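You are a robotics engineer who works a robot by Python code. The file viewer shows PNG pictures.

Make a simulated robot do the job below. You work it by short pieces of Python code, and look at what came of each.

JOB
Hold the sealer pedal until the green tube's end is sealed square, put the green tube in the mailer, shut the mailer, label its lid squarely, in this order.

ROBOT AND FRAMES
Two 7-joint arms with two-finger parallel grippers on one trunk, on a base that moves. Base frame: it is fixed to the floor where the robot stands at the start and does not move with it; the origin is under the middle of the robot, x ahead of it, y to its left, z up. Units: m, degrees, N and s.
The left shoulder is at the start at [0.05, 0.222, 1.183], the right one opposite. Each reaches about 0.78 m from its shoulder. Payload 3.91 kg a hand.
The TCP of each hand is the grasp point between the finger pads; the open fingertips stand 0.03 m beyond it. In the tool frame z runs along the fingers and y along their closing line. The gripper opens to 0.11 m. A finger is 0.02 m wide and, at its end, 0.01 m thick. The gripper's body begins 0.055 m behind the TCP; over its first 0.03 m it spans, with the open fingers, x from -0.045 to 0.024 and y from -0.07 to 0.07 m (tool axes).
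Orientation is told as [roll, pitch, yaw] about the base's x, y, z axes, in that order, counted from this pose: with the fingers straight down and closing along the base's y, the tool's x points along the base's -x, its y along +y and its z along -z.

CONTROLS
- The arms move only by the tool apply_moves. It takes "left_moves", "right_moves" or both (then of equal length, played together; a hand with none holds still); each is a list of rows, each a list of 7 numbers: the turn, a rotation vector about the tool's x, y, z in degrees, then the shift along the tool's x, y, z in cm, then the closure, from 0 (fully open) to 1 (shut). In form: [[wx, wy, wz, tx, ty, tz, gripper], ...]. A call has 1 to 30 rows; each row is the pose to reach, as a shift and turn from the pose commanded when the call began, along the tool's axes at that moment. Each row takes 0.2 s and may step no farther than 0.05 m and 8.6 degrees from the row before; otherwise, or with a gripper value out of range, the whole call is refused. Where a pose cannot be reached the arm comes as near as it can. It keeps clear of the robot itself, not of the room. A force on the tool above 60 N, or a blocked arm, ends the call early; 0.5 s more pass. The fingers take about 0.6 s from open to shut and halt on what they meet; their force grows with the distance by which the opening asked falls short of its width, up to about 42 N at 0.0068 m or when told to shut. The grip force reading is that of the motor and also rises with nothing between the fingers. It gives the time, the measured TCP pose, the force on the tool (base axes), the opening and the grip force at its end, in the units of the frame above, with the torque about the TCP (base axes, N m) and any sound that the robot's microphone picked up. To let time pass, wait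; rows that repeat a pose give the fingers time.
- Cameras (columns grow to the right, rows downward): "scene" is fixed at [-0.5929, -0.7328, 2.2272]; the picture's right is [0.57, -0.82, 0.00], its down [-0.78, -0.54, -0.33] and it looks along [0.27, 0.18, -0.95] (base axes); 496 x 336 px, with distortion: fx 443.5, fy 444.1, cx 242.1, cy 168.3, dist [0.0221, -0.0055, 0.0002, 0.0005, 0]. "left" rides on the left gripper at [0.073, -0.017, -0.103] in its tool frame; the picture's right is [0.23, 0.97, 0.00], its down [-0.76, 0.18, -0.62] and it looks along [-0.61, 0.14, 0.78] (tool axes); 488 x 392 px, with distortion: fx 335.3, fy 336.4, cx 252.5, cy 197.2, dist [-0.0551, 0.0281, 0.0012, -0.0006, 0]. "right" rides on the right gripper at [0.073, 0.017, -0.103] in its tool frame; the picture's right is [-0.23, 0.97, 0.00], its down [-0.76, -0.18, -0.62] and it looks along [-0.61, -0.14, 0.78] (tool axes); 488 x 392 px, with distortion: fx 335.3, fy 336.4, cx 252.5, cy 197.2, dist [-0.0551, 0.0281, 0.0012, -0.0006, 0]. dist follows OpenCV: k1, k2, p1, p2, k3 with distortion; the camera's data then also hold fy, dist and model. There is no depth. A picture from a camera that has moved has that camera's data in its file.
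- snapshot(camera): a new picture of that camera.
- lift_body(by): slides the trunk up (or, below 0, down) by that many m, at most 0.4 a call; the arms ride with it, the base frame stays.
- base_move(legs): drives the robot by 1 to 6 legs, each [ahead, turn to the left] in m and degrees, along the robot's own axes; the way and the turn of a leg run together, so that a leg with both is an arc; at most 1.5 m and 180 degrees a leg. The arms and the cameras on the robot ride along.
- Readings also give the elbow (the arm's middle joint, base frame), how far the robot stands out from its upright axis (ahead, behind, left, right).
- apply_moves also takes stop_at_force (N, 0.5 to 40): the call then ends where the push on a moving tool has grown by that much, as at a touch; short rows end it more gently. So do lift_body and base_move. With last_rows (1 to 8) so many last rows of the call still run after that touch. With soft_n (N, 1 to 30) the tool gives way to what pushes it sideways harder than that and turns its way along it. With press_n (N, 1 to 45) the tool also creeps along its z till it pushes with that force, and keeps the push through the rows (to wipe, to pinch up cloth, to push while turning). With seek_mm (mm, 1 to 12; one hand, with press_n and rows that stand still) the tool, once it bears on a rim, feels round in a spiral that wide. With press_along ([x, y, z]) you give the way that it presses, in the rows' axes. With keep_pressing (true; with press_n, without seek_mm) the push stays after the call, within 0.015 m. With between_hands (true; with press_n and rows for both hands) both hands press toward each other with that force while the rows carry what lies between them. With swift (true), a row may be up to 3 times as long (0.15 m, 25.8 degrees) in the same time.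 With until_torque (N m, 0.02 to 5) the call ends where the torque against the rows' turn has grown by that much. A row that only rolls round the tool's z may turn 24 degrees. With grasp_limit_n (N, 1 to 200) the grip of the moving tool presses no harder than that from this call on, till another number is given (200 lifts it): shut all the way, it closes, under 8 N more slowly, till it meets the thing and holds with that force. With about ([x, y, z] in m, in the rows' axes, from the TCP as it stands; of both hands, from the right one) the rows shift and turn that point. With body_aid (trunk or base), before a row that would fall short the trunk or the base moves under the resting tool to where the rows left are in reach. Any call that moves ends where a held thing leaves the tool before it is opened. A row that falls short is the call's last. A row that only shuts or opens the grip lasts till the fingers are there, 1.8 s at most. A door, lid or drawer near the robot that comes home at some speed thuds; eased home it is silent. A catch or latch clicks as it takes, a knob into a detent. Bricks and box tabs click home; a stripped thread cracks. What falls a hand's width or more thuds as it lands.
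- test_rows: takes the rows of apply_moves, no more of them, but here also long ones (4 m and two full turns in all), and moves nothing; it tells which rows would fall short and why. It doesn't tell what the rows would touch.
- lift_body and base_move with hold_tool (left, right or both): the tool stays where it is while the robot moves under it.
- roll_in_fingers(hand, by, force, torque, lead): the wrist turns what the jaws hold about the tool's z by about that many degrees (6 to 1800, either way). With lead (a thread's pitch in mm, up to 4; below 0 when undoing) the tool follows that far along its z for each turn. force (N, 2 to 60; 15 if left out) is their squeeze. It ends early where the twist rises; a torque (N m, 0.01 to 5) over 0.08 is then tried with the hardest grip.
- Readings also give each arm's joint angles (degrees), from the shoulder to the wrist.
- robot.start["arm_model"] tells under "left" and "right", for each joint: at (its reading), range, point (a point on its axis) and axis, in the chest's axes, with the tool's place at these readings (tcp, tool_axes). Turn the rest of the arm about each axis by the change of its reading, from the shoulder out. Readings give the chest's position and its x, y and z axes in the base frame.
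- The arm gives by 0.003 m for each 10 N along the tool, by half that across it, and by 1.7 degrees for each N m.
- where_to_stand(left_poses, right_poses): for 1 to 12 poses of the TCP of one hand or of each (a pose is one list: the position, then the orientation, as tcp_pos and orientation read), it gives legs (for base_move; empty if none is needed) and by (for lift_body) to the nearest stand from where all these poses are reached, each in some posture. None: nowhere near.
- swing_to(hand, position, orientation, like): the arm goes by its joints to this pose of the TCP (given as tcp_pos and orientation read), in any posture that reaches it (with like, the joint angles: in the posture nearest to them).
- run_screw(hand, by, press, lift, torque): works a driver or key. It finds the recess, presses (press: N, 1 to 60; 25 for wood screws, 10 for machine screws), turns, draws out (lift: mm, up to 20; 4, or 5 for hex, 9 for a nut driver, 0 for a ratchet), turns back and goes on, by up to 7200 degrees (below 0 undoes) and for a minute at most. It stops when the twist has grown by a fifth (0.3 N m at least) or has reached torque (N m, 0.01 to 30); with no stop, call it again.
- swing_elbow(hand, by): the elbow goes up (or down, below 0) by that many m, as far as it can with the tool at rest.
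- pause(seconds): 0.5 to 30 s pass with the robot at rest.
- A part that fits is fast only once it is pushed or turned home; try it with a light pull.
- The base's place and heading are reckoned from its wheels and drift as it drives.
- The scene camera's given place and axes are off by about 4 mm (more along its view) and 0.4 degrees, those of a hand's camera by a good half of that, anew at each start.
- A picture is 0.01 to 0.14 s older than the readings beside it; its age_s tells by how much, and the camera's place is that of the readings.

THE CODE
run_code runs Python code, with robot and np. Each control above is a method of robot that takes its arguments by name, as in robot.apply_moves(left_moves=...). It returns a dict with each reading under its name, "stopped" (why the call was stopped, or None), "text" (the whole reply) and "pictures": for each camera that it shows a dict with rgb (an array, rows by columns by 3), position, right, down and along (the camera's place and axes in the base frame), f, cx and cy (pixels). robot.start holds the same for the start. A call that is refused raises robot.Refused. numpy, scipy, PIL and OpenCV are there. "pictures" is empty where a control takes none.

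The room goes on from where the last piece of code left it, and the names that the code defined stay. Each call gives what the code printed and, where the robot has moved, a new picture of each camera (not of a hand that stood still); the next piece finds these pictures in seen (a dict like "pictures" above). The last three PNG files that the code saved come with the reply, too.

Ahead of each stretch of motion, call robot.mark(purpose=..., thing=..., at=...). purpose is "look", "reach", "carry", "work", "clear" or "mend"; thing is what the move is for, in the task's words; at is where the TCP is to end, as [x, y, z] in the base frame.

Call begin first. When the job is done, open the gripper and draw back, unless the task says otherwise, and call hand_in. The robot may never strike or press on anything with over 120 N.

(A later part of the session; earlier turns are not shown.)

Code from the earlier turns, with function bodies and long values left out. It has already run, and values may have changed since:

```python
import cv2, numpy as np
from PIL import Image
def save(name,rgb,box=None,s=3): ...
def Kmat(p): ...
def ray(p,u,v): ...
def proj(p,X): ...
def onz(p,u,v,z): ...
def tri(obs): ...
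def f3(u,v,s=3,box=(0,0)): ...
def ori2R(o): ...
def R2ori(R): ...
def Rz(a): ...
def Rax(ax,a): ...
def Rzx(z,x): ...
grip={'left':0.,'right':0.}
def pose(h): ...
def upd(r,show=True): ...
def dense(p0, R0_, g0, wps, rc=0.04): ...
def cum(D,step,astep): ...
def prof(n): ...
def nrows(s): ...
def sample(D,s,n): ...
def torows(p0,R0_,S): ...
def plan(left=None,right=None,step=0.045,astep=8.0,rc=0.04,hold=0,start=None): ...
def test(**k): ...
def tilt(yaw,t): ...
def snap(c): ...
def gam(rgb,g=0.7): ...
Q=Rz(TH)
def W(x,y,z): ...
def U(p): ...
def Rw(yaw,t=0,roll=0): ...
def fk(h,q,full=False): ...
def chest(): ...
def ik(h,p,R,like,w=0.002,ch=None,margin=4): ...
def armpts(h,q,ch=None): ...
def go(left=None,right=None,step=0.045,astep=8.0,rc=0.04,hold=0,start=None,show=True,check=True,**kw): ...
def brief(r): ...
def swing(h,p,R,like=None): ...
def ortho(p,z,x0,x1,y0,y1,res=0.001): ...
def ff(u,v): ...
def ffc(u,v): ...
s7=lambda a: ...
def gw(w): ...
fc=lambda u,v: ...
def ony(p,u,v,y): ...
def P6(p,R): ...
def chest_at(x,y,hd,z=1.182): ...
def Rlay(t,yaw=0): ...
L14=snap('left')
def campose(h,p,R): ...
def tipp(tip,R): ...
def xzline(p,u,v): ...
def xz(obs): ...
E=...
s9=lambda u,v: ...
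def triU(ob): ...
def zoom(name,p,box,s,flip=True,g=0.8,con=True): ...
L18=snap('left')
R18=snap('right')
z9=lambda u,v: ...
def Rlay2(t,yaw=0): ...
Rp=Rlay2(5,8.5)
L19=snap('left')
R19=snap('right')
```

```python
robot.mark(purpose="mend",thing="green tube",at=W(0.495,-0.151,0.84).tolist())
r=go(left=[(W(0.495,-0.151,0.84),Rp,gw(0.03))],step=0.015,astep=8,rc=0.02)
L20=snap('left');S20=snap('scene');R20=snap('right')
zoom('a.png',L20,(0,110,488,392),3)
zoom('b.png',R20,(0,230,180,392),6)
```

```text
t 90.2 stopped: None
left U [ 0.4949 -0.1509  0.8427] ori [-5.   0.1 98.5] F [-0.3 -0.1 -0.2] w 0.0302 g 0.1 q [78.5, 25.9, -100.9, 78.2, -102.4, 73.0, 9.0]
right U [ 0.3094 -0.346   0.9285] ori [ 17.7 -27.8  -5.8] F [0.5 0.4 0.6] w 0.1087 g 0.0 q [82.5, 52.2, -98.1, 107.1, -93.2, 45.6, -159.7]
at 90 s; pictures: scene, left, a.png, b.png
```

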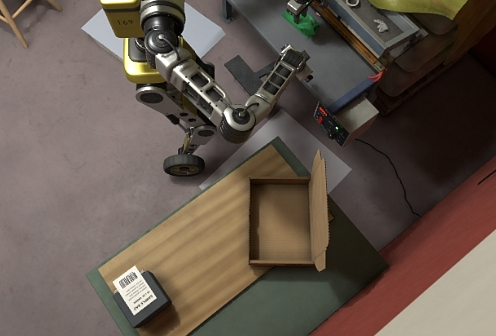

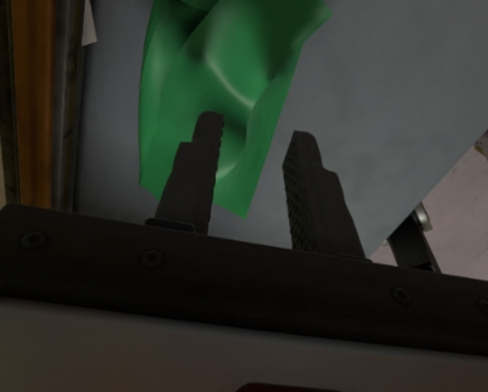

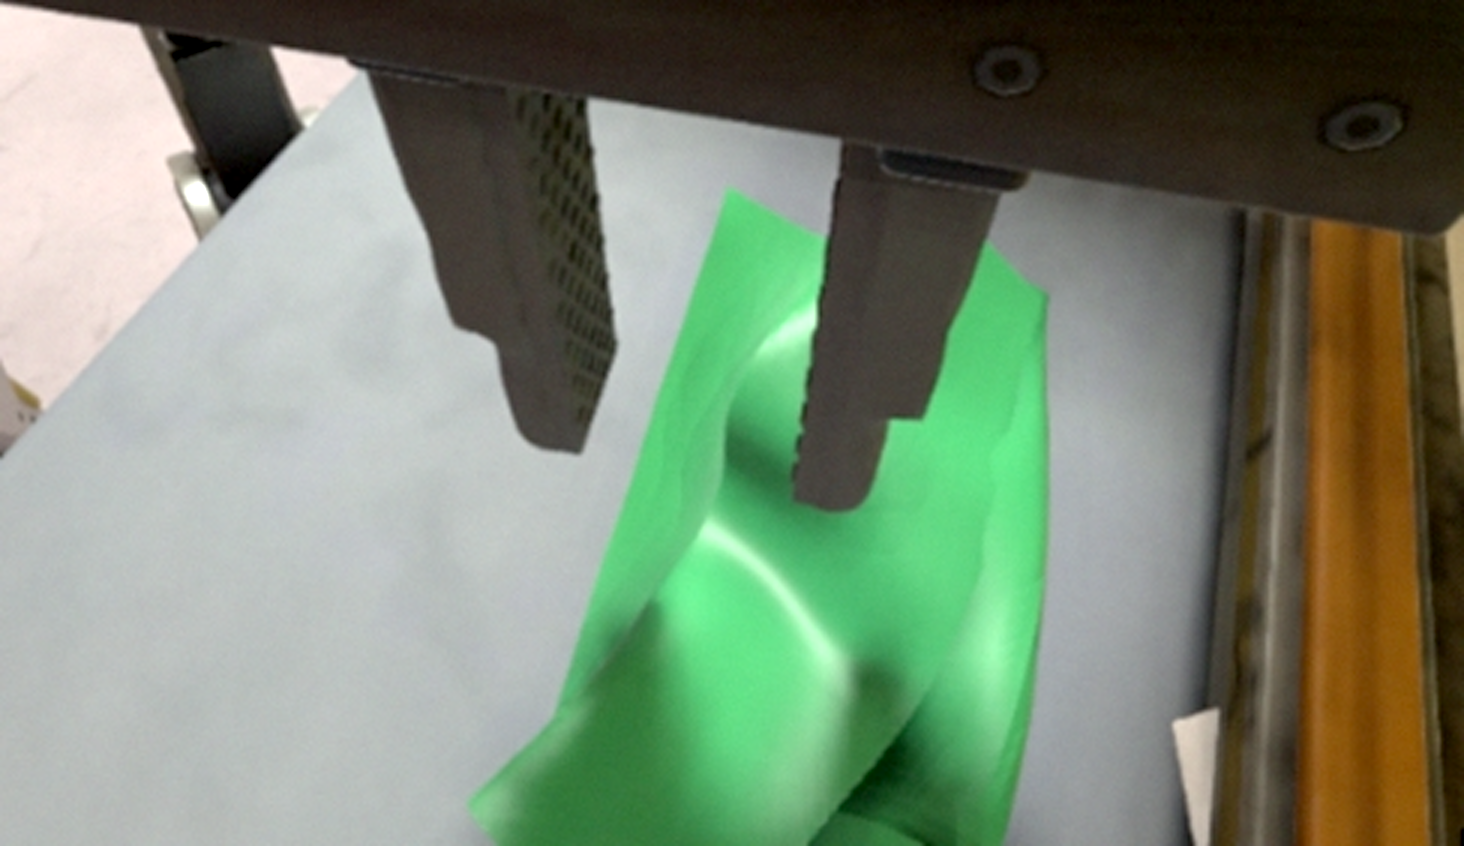

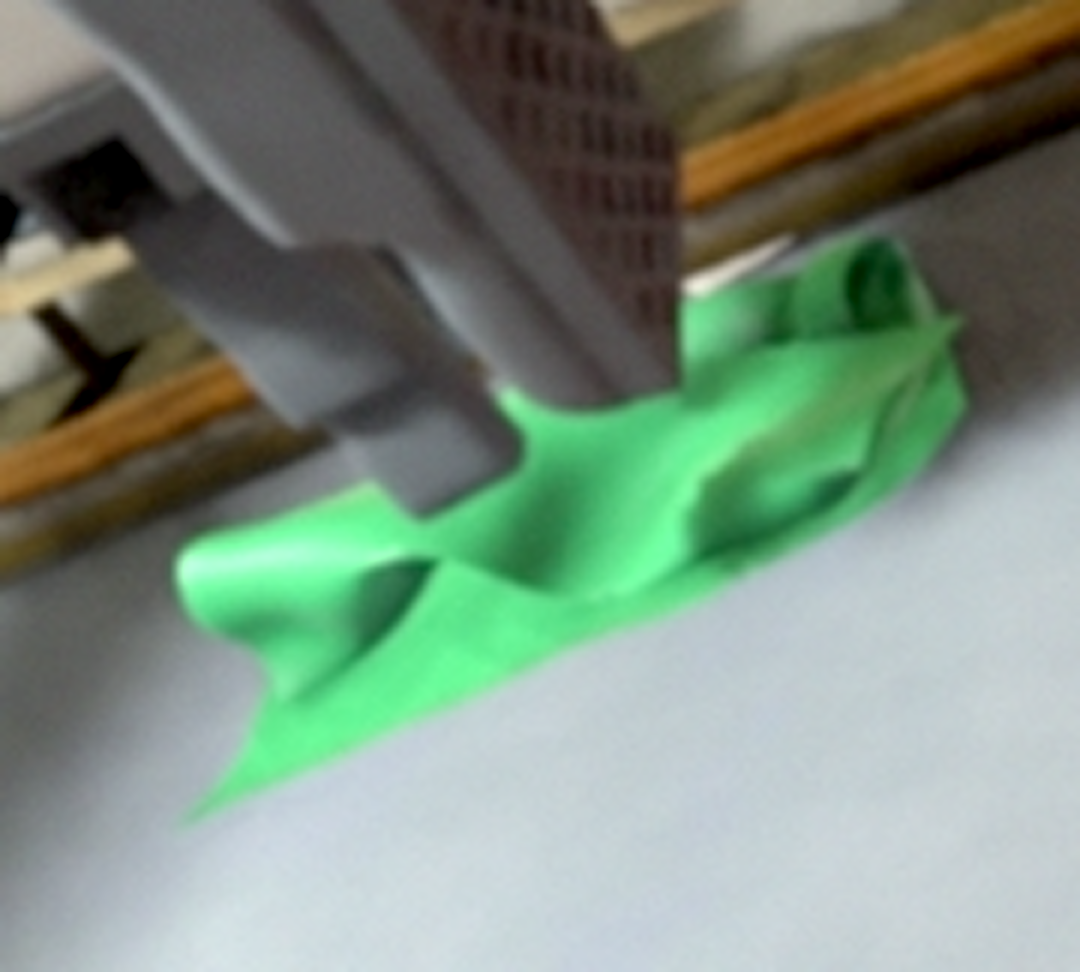

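```python
z6=lambda u,v:(487-((u+.5)/6-.5+0),391-((v+.5)/6-.5+230))
print('near +y corner',triU([(L20,*fc(730,188)),(R20,*z6(183,825))]))
print('top -y corner',triU([(L20,*fc(468,803)),(R20,*z6(962,318))]))
print('tape',triU([(L20,*fc(1172,720)),(L18,*fc(800,257))]),triU([(L19,*fc(1390,657)),(L18,*fc(800,257))]),triU([(L19,*fc(1390,657)),(L18,*fc(815,285))]),triU([(L20,*fc(1172,720)),(L18,*fc(815,285))]))
for n,a in(('apron/face',(1215,600)),('face top',(1255,600)),('orange front',(1302,600)),('orange back',(1418,600))):
    print(n,*xz(E[n]+[(L20,*fc(*a))]))
Image.fromarray(np.hstack([gam(ortho(x,0.765,0.42,0.66,-0.26,-0.02,0.0004),0.5) for x in(L20,R20,S20)])).save('c.png')
```

```text
near +y corner (array([ 0.4737, -0.0711,  0.7698]), 0.0007)
top -y corner (array([ 0.489 , -0.2216,  0.7919]), 0.0132)
tape (array([ 0.594 , -0.1424,  0.7599]), 0.0046) (array([ 0.5997, -0.1399,  0.7526]), 0.0037) (array([ 0.5928, -0.1445,  0.7568]), 0.0001) (array([ 0.5919, -0.1448,  0.7572]), 0.0005)
apron/face [0.5977 0.7568] [0.0001, 0.001, 0.0002, 0.0009, 0.0]
face top [0.6023 0.7644] [0.0001, 0.0005, 0.0004, 0.0004, 0.0004]
orange front [0.6082 0.772 ] [0.0016, 0.0014, 0.0045, 0.0004, 0.0012]
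orange back [0.6255 0.7762] [0.0002, 0.0009, 0.001, 0.0001]
at 90 s; pictures: c.png
```

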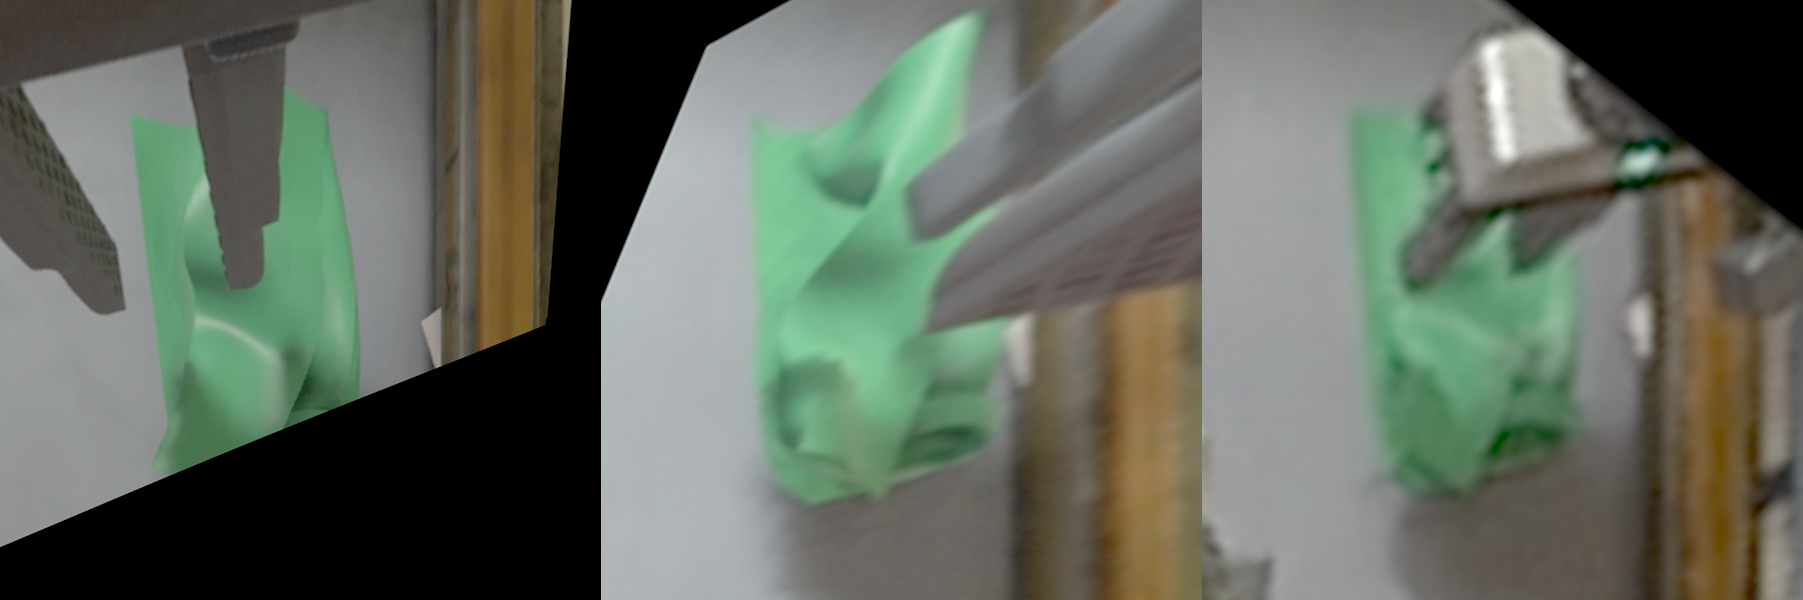

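```python
robot.mark(purpose="mend",thing="green tube",at=W(0.48,-0.143,0.791).tolist())
Ra=Rlay2(7.5,5)
r=go(left=[(tipp((0.5055,-0.140,0.785),Ra),Ra,gw(0.025)),(tipp((0.5055,-0.140,0.765),Ra),Ra,gw(0.025))],step=0.012,rc=0.01)
La=snap('left')
p,R=pose('left');tip=U(p+0.03*R[:,2])
S=[(tipp((tip[0],tip[1],0.7615),Ra),Ra,gw(0.025)),(tipp((tip[0],tip[1],0.760),Ra),Ra,gw(0.025)),(tipp((tip[0],tip[1],0.760),Ra),Ra,gw(0.025))]
for k in range(1,11):
    w=0.025+0.085*k/10;t=np.degrees(np.arcsin(0.0045/(w+0.008)));Rk=Rlay2(t,5)
    S.append((tipp((tip[0]-0.030*k/10,tip[1]-0.002*k/10,0.760),Rk),Rk,gw(w)))
S.append(S[-1])
r=upd(robot.apply_moves(left_moves=torows(p,R,S),press_n=4),False);grip['left']=gw(0.11);brief(r)
L21=snap('left');S21=snap('scene');R21=snap('right')
zoom('c.png',La,(0,110,488,392),2)
zoom('a.png',L21,(0,110,488,392),3)
zoom('b.png',R21,(0,210,220,392),5)
```

```text
t 91.9 stopped: None
left U [ 0.5011 -0.1395  0.7946] ori [-7.7  0.2 95.2] F [-0.4  0.7  2.4] w 0.0244 g 0.0 q [74.0, 25.4, -103.8, 75.3, -107.9, 67.1, 6.5]
right U [ 0.3098 -0.3455  0.9281] ori [ 17.7 -27.8  -5.8] F [0.  0.2 0. ] w 0.1087 g 0.1 q [82.5, 52.2, -98.1, 107.1, -93.3, 45.6, -159.7]
t 94.9 stopped: None
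left U [ 0.4743 -0.1418  0.7933] ori [-1.8 -0.  95.1] F [ 1.4 -0.7  3.6] w 0.1092 g 0.0 q [72.9, 25.8, -102.1, 77.1, -103.5, 68.1, 5.5]
right U [ 0.3096 -0.3455  0.9281] ori [ 17.7 -27.8  -5.8] F [ 1.  -0.1 -0.7] w 0.1087 g 0.1 q [82.6, 52.2, -98.1, 107.1, -93.2, 45.6, -159.7]
at 95 s; pictures: scene, left, c.png, a.png, b.png
```

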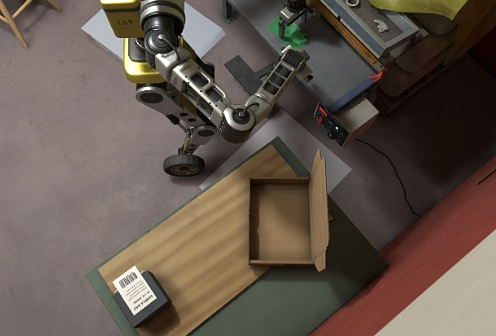

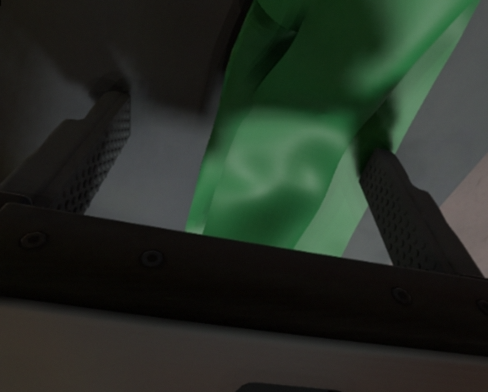

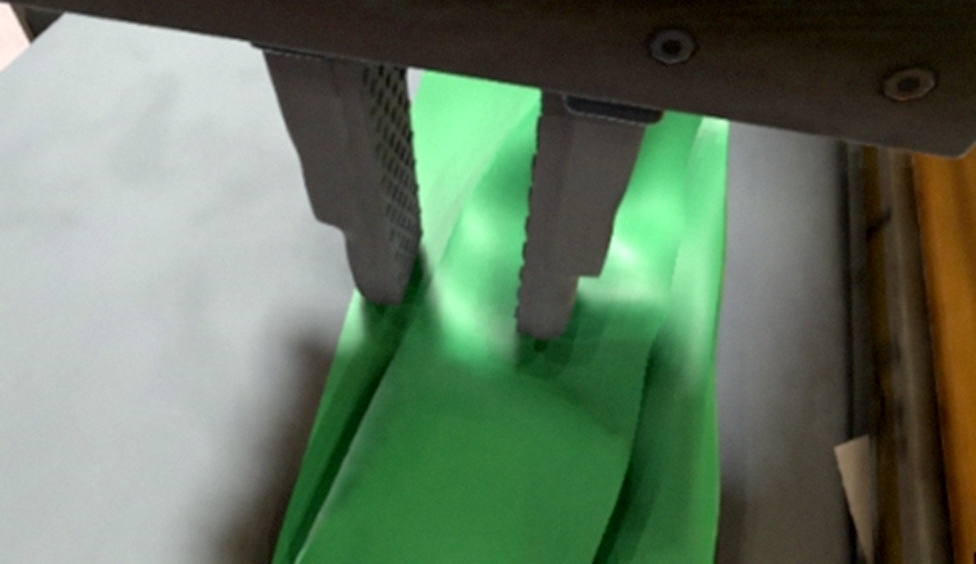

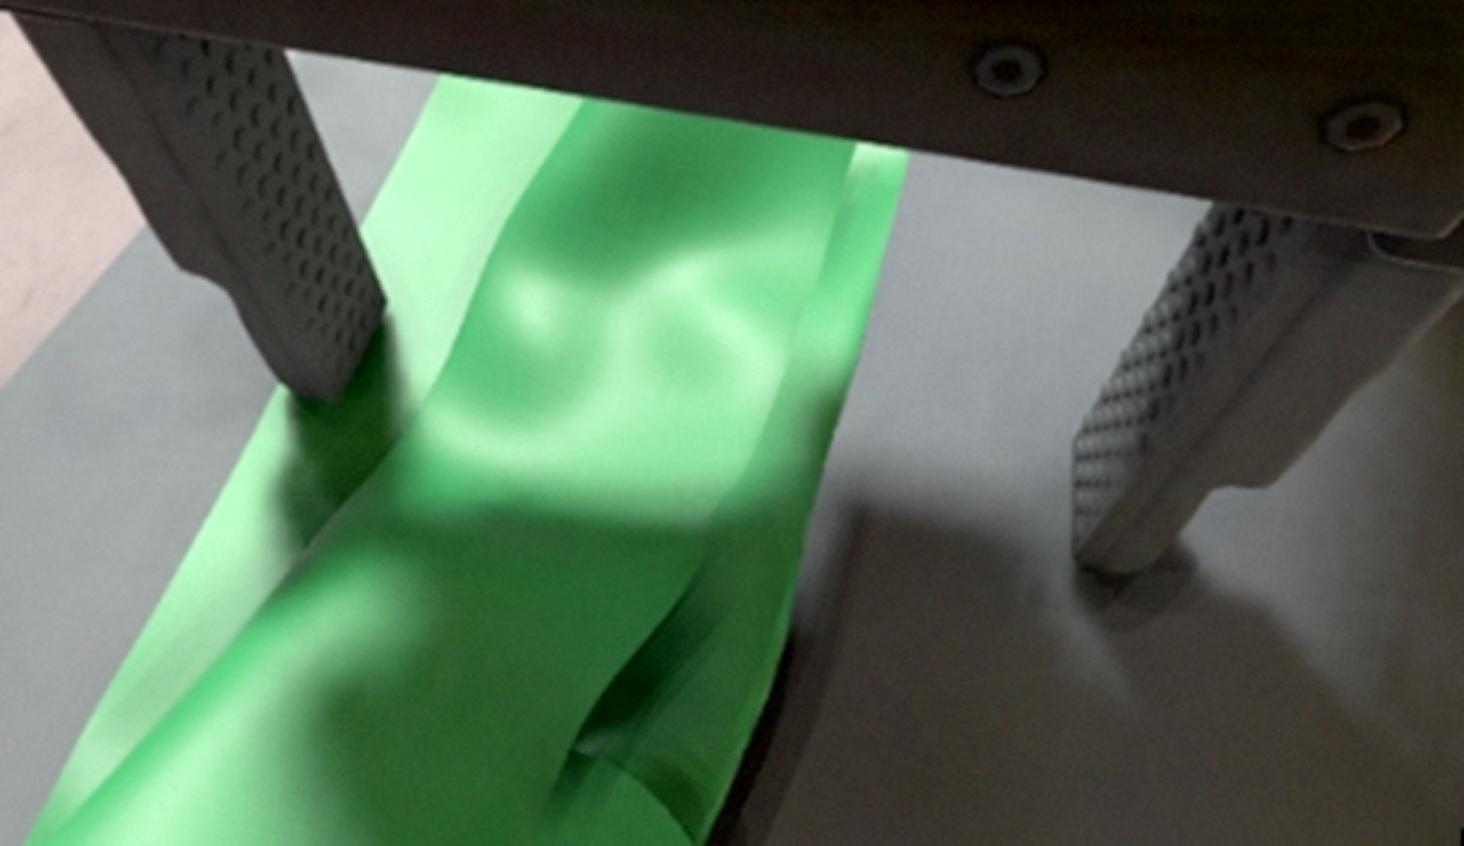

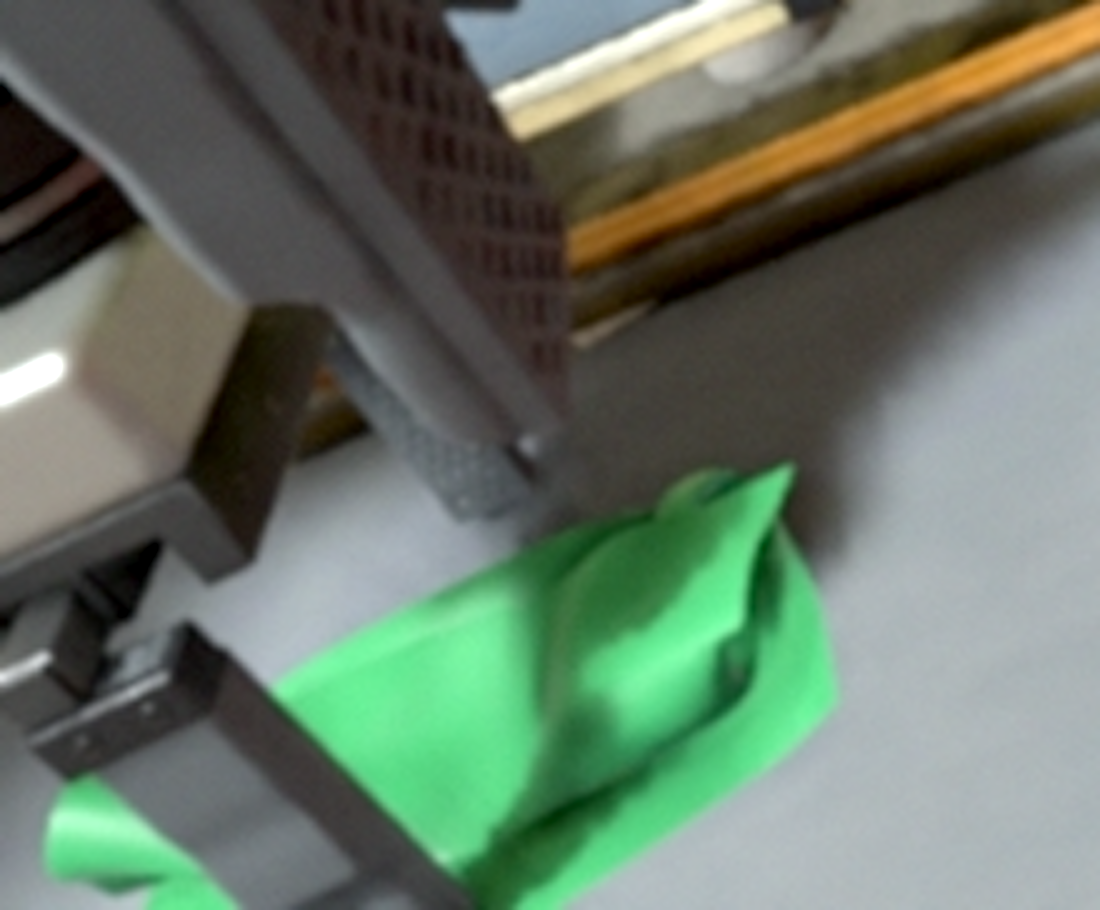

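```python
def Rtop(t,yaw=0): return Q@Rz(yaw)@Rax([0,1,0],-t)@ori2R([0,0,180])   # camera on the jaw side / on top
p,R=pose('left');u=U(p)
Rr=Rw(6,35)
kw=dict(left=[(W(u[0]+0.003,u[1],0.85),Rlay2(2,12),gw(0.10)),(W(0.485,-0.14,0.875),Rw(150,0),gw(0.08)),(W(0.475,-0.14,0.865),Rtop(0,5),gw(0.07))],
 right=[(W(0.33,-0.25,0.90),Rw(0,33,8),gw(0.09)),(tipp((0.39,-0.148,0.815),Rr),Rr,gw(0.06))],step=0.025,astep=7.5)
robot.mark(purpose="mend",thing="green tube",at=W(0.41,-0.148,0.79).tolist())
r=go(**kw)
L22=snap('left');S22=snap('scene');R22=snap('right')
zoom('a.png',L22,(0,110,488,392),3)
zoom('b.png',R22,(0,110,488,392),3)
Image.fromarray(np.hstack([gam(ortho(x,0.764,0.36,0.62,-0.27,-0.02,0.0004),0.6) for x in(L22,R22)])).save('c.png')
```

```text
t 98.5 stopped: None
left U [ 0.4746 -0.1368  0.8634] ori [  -0.2    0.3 -174.9] F [ 0.2 -0.   0.2] w 0.0697 g 0.1 q [76.5, 30.0, -94.3, 84.4, -101.1, 78.2, 95.6]
right U [ 0.3734 -0.1492  0.8421] ori [  0.7 -35.4   5.4] F [ 0.   0.  -0.1] w 0.0598 g 0.0 q [67.4, 16.2, -102.3, 103.2, -148.0, 58.2, -115.6]
at 99 s; pictures: scene, right, left, a.png, b.png, c.png
```

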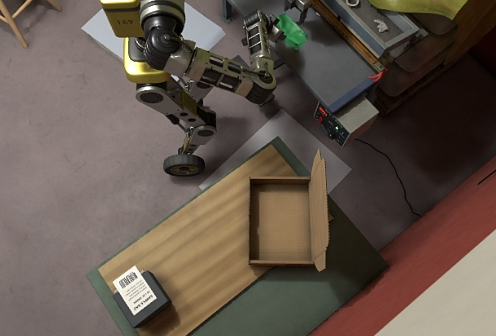

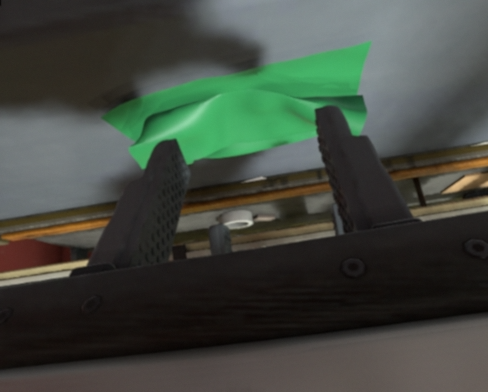

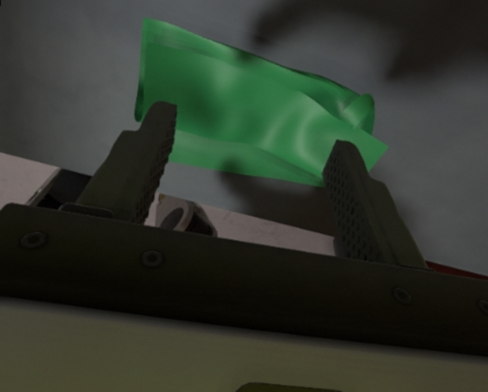

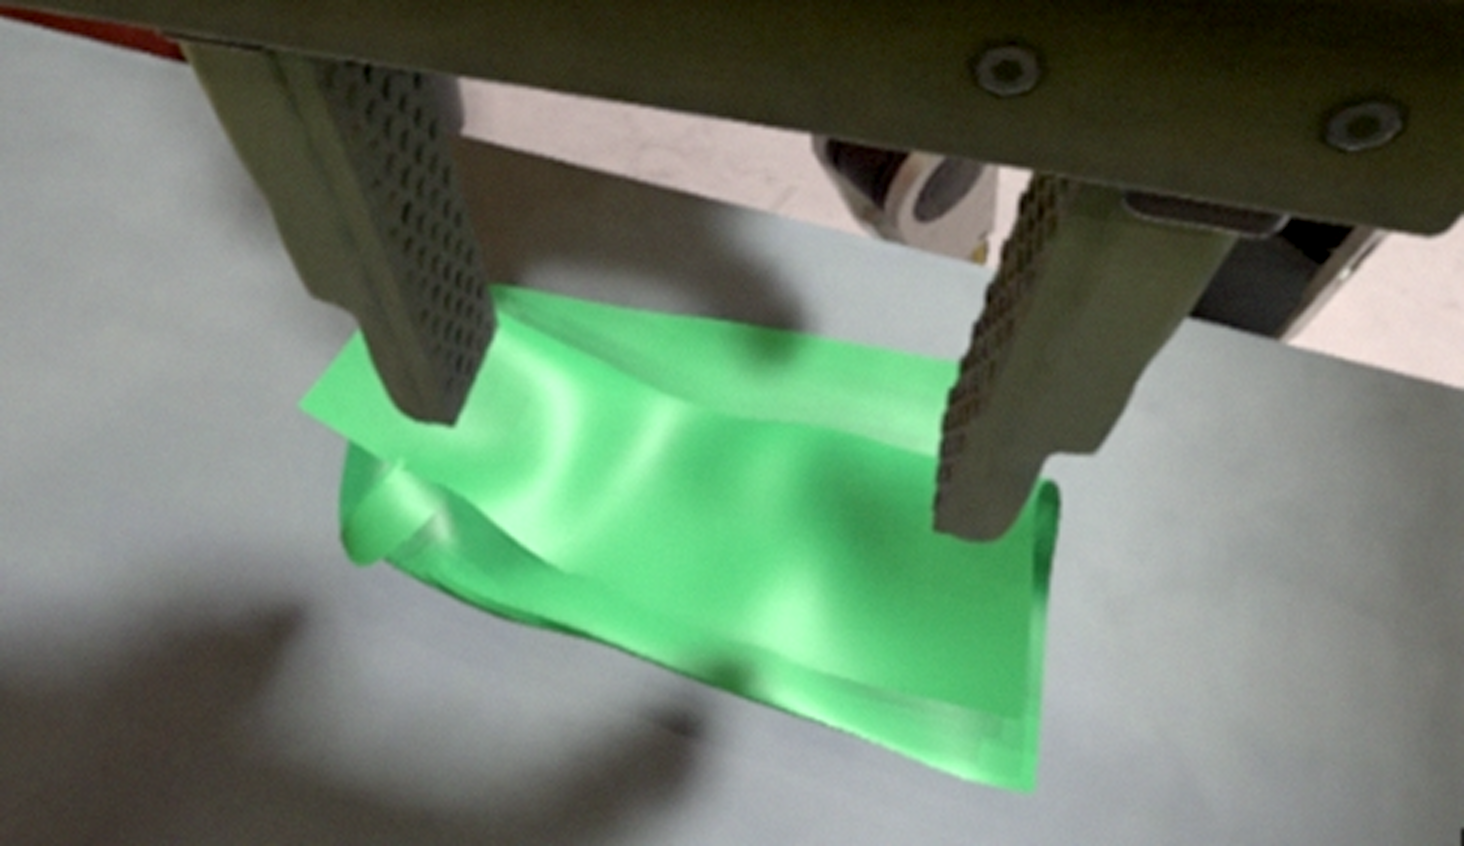

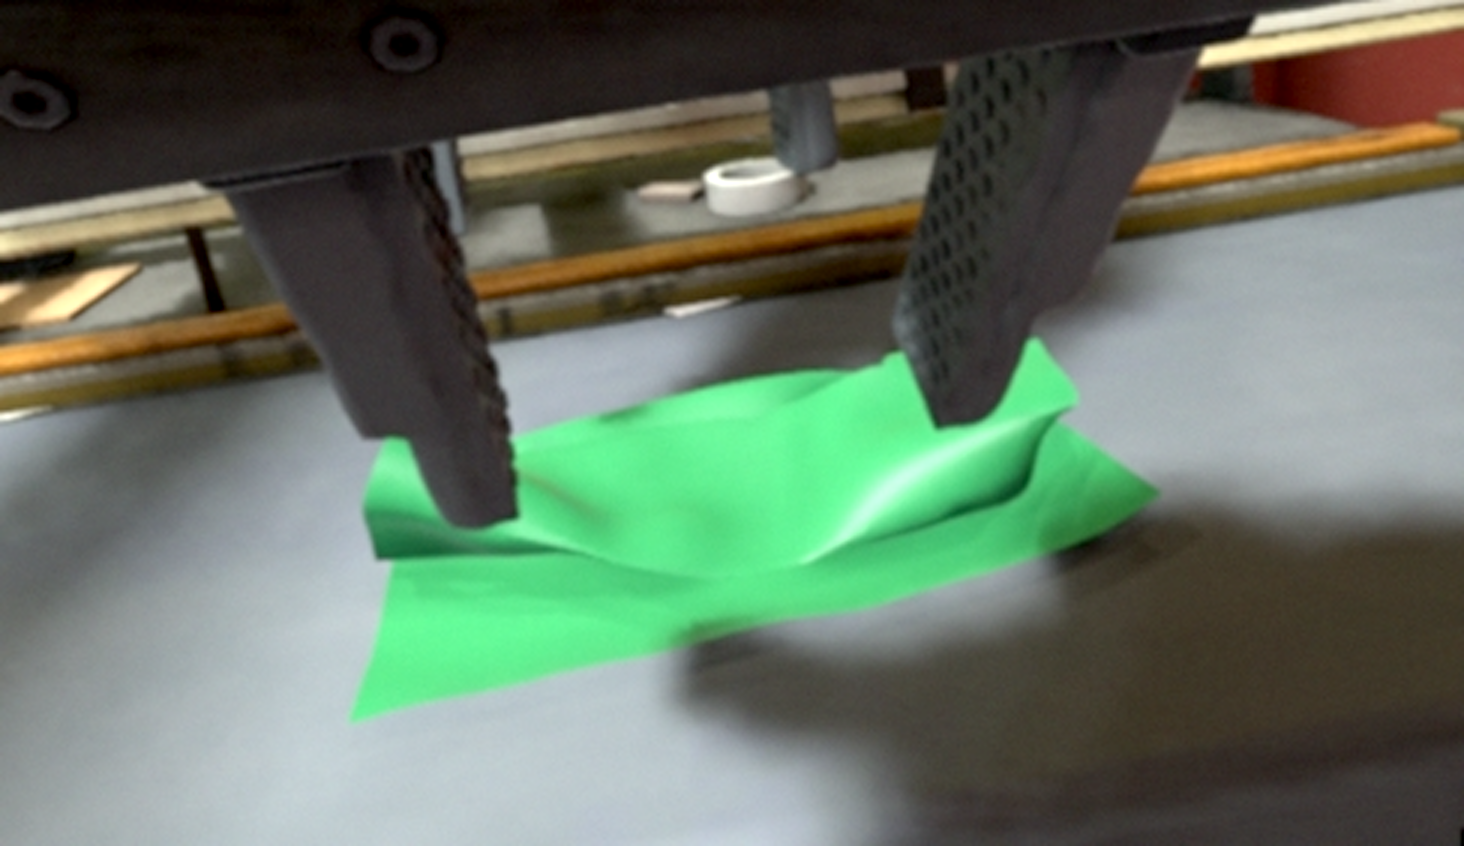

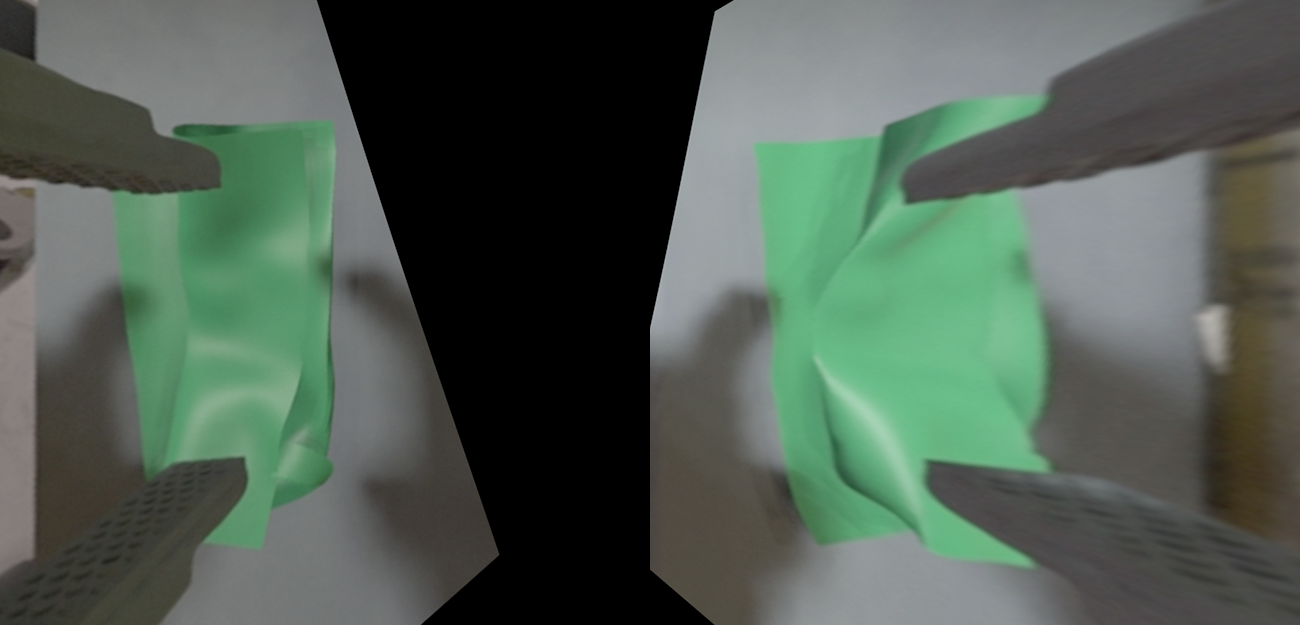

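```python
def downax(h): return [float(v) for v in pose(h)[1].T@np.array([0,0,-1.])]
Rr=Rw(5,37);Rl=Rtop(-10,3)
robot.mark(purpose="mend",thing="green tube",at=tipp((0.424,-0.145,0.767),Rr).tolist())
r=go(right=[(tipp((0.418,-0.145,0.79),Rr),Rr,gw(0.05)),(tipp((0.4235,-0.145,0.771),Rr),Rr,gw(0.05))],left=[(tipp((0.464,-0.143,0.80),Rl),Rl,gw(0.07)),(tipp((0.463,-0.143,0.772),Rl),Rl,gw(0.07))],step=0.012,rc=0.01)
def still(h,n,d=0):
    R=pose(h)[1];v=R.T@np.array([0,0,-d])*100
    return [[0,0,0,*map(float,v*min(1,(k+1)/2)),float(grip[h])] for k in range(n)]
r=upd(robot.apply_moves(right_moves=still('right',5,0.004),press_n=8,press_along=downax('right'),keep_pressing=True),False);brief(r)
L23=snap('left');R23=snap('right')
zoom('a.png',L23,(0,110,488,392),3)
zoom('b.png',R23,(0,110,488,392),3)
```

```text
t 100.6 stopped: None
left U [ 0.468  -0.1454  0.8016] ori [   0.2   -9.9 -177.1] F [-0.3 -0.5  0.4] w 0.0697 g 0.0 q [68.7, 25.3, -92.6, 69.7, -94.2, 73.6, 81.6]
right U [ 0.4059 -0.1457  0.7947] ori [ -0.5 -37.1   5.3] F [-0.7  0.5 -0.2] w 0.0507 g 0.1 q [62.5, 10.1, -103.9, 89.5, -153.1, 51.6, -115.6]
t 101.8 stopped: None
left U [ 0.4675 -0.1453  0.8017] ori [   0.2   -9.9 -177.1] F [ 0.1 -0.8  0. ] w 0.0697 g 0.0 q [68.7, 25.3, -92.5, 69.7, -94.2, 73.6, 81.6]
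right U [ 0.4058 -0.1456  0.7912] ori [  0.  -37.3   5. ] F [0.5 0.4 7.9] w 0.0506 g 0.2 q [62.1, 9.9, -104.0, 88.5, -153.3, 50.6, -115.7]
at 102 s; pictures: scene, right, left, a.png, b.png
```

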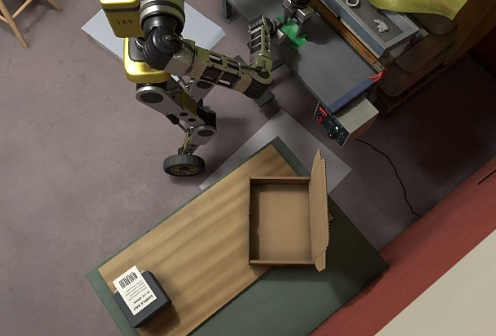

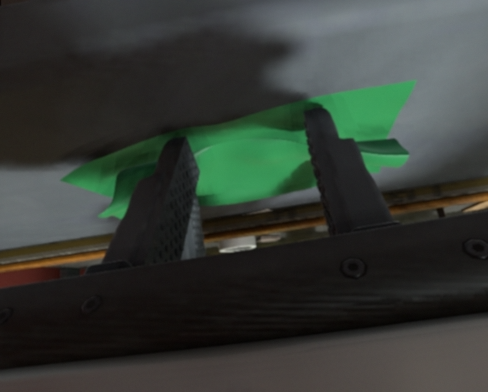

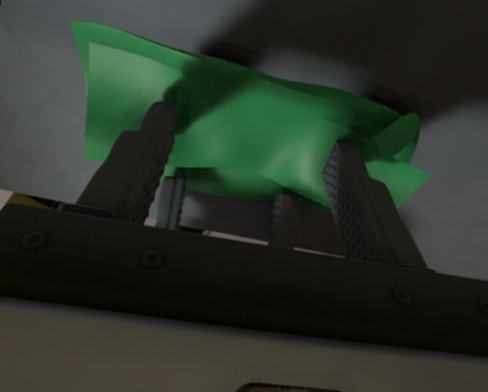

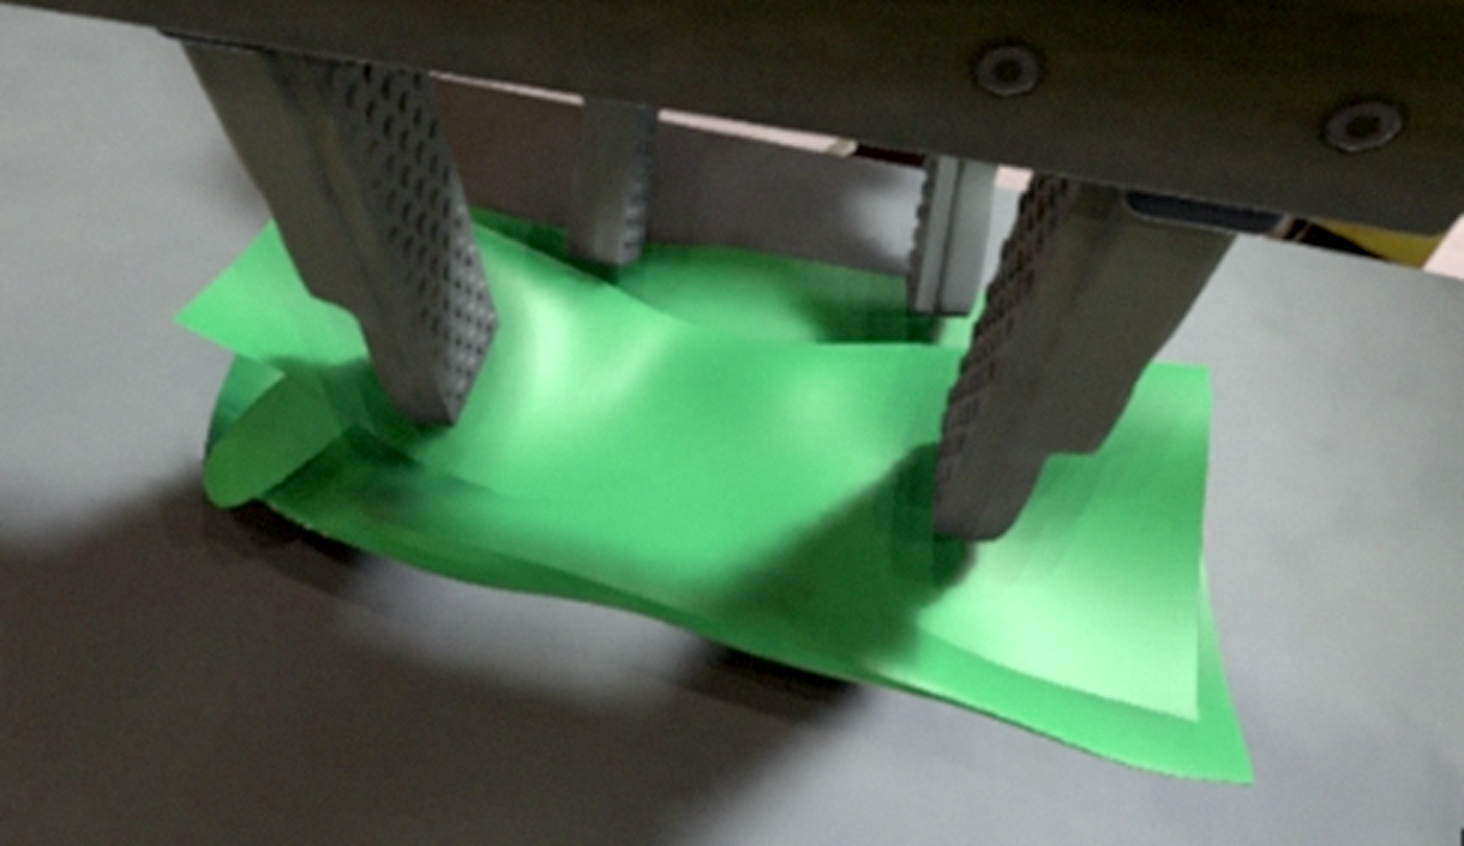

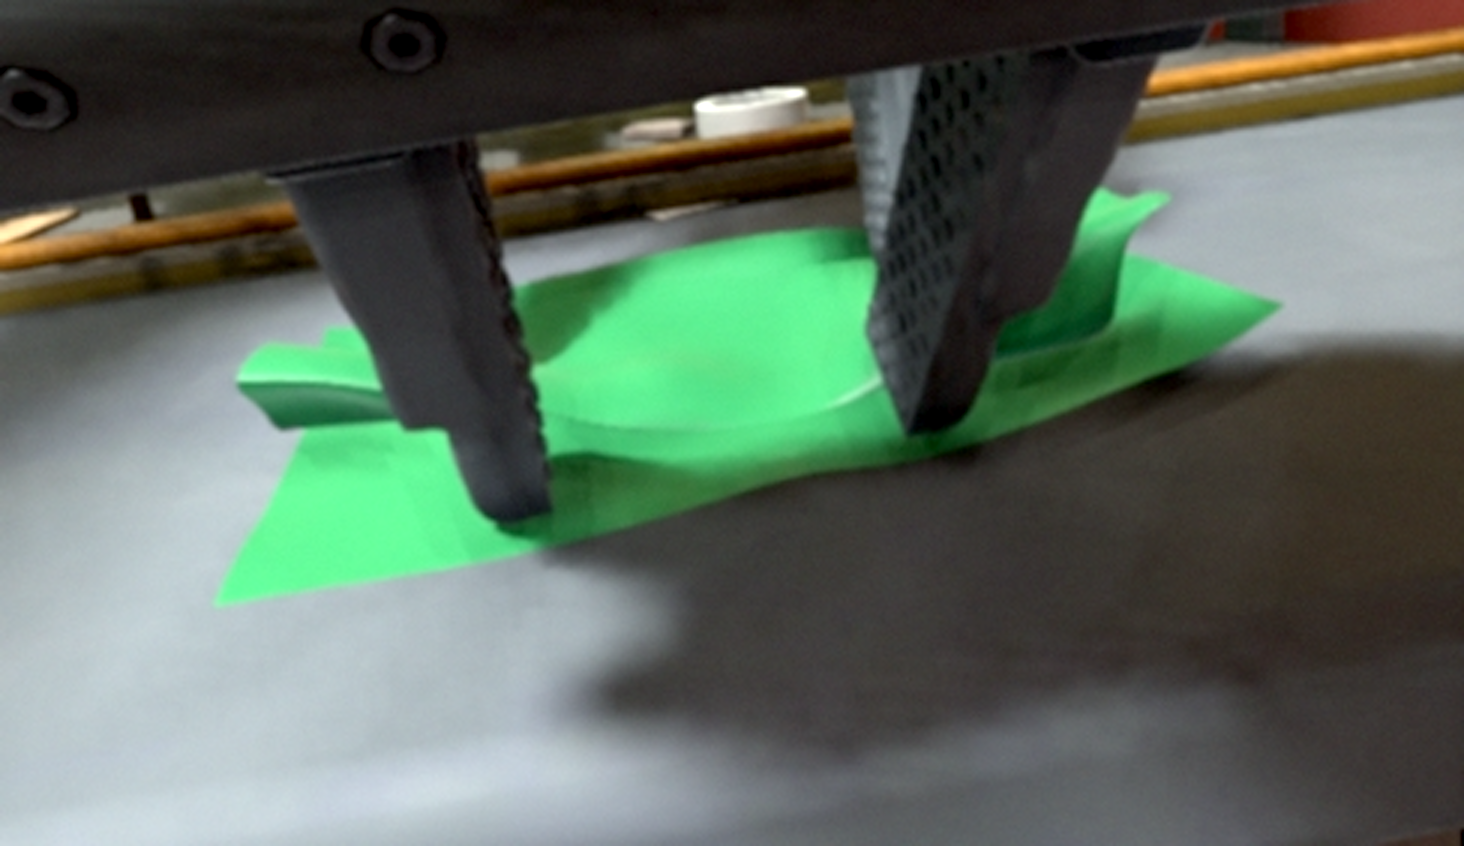

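```python
def tipz(t,zs=0.7605): return zs+0.01*abs(np.sin(np.radians(t)))
p,R=pose('left');tip=U(p+0.03*R[:,2])
robot.mark(purpose="mend",thing="green tube",at=W(0.53,-0.143,0.79).tolist())
S=[(tipp((tip[0]-0.003,tip[1],z),Rl),Rl,grip['left']) for z in(0.767,0.7635,0.7635)]
for k in range(1,11):
    t=-10+25*k/10;Rk=Rtop(t,3);S.append((tipp((tip[0]-0.003+0.075*k/10,tip[1]+0.002*k/10,tipz(t)+0.0012),Rk),Rk,grip['left']))
o=torows(p,R,S);t=robot.test_rows(left_moves=o);print(t['text']);assert 'fall short' not in t['text']
r=upd(robot.apply_moves(left_moves=o,press_n=3.5,press_along=downax('left')),False);brief(r)
L24=snap('left');R24=snap('right')
zoom('a.png',L24,(0,110,488,392),3)
zoom('b.png',R24,(0,110,488,392),3)
```

```text
every row is in reach
t 104.9 stopped: None
left U [ 0.527  -0.1444  0.7929] ori [  -0.1   15.3 -177.1] F [-0.  -0.9  0.8] w 0.0697 g 0.0 q [71.7, 23.9, -101.3, 72.4, -117.6, 68.4, 96.0]
right U [ 0.4062 -0.1456  0.7913] ori [ -0.2 -37.1   5.1] F [-2.9  0.3  8.8] w 0.0507 g 0.0 q [62.2, 9.9, -104.0, 88.4, -153.1, 50.6, -115.7]
at 105 s; pictures: scene, left, a.png, b.png
```

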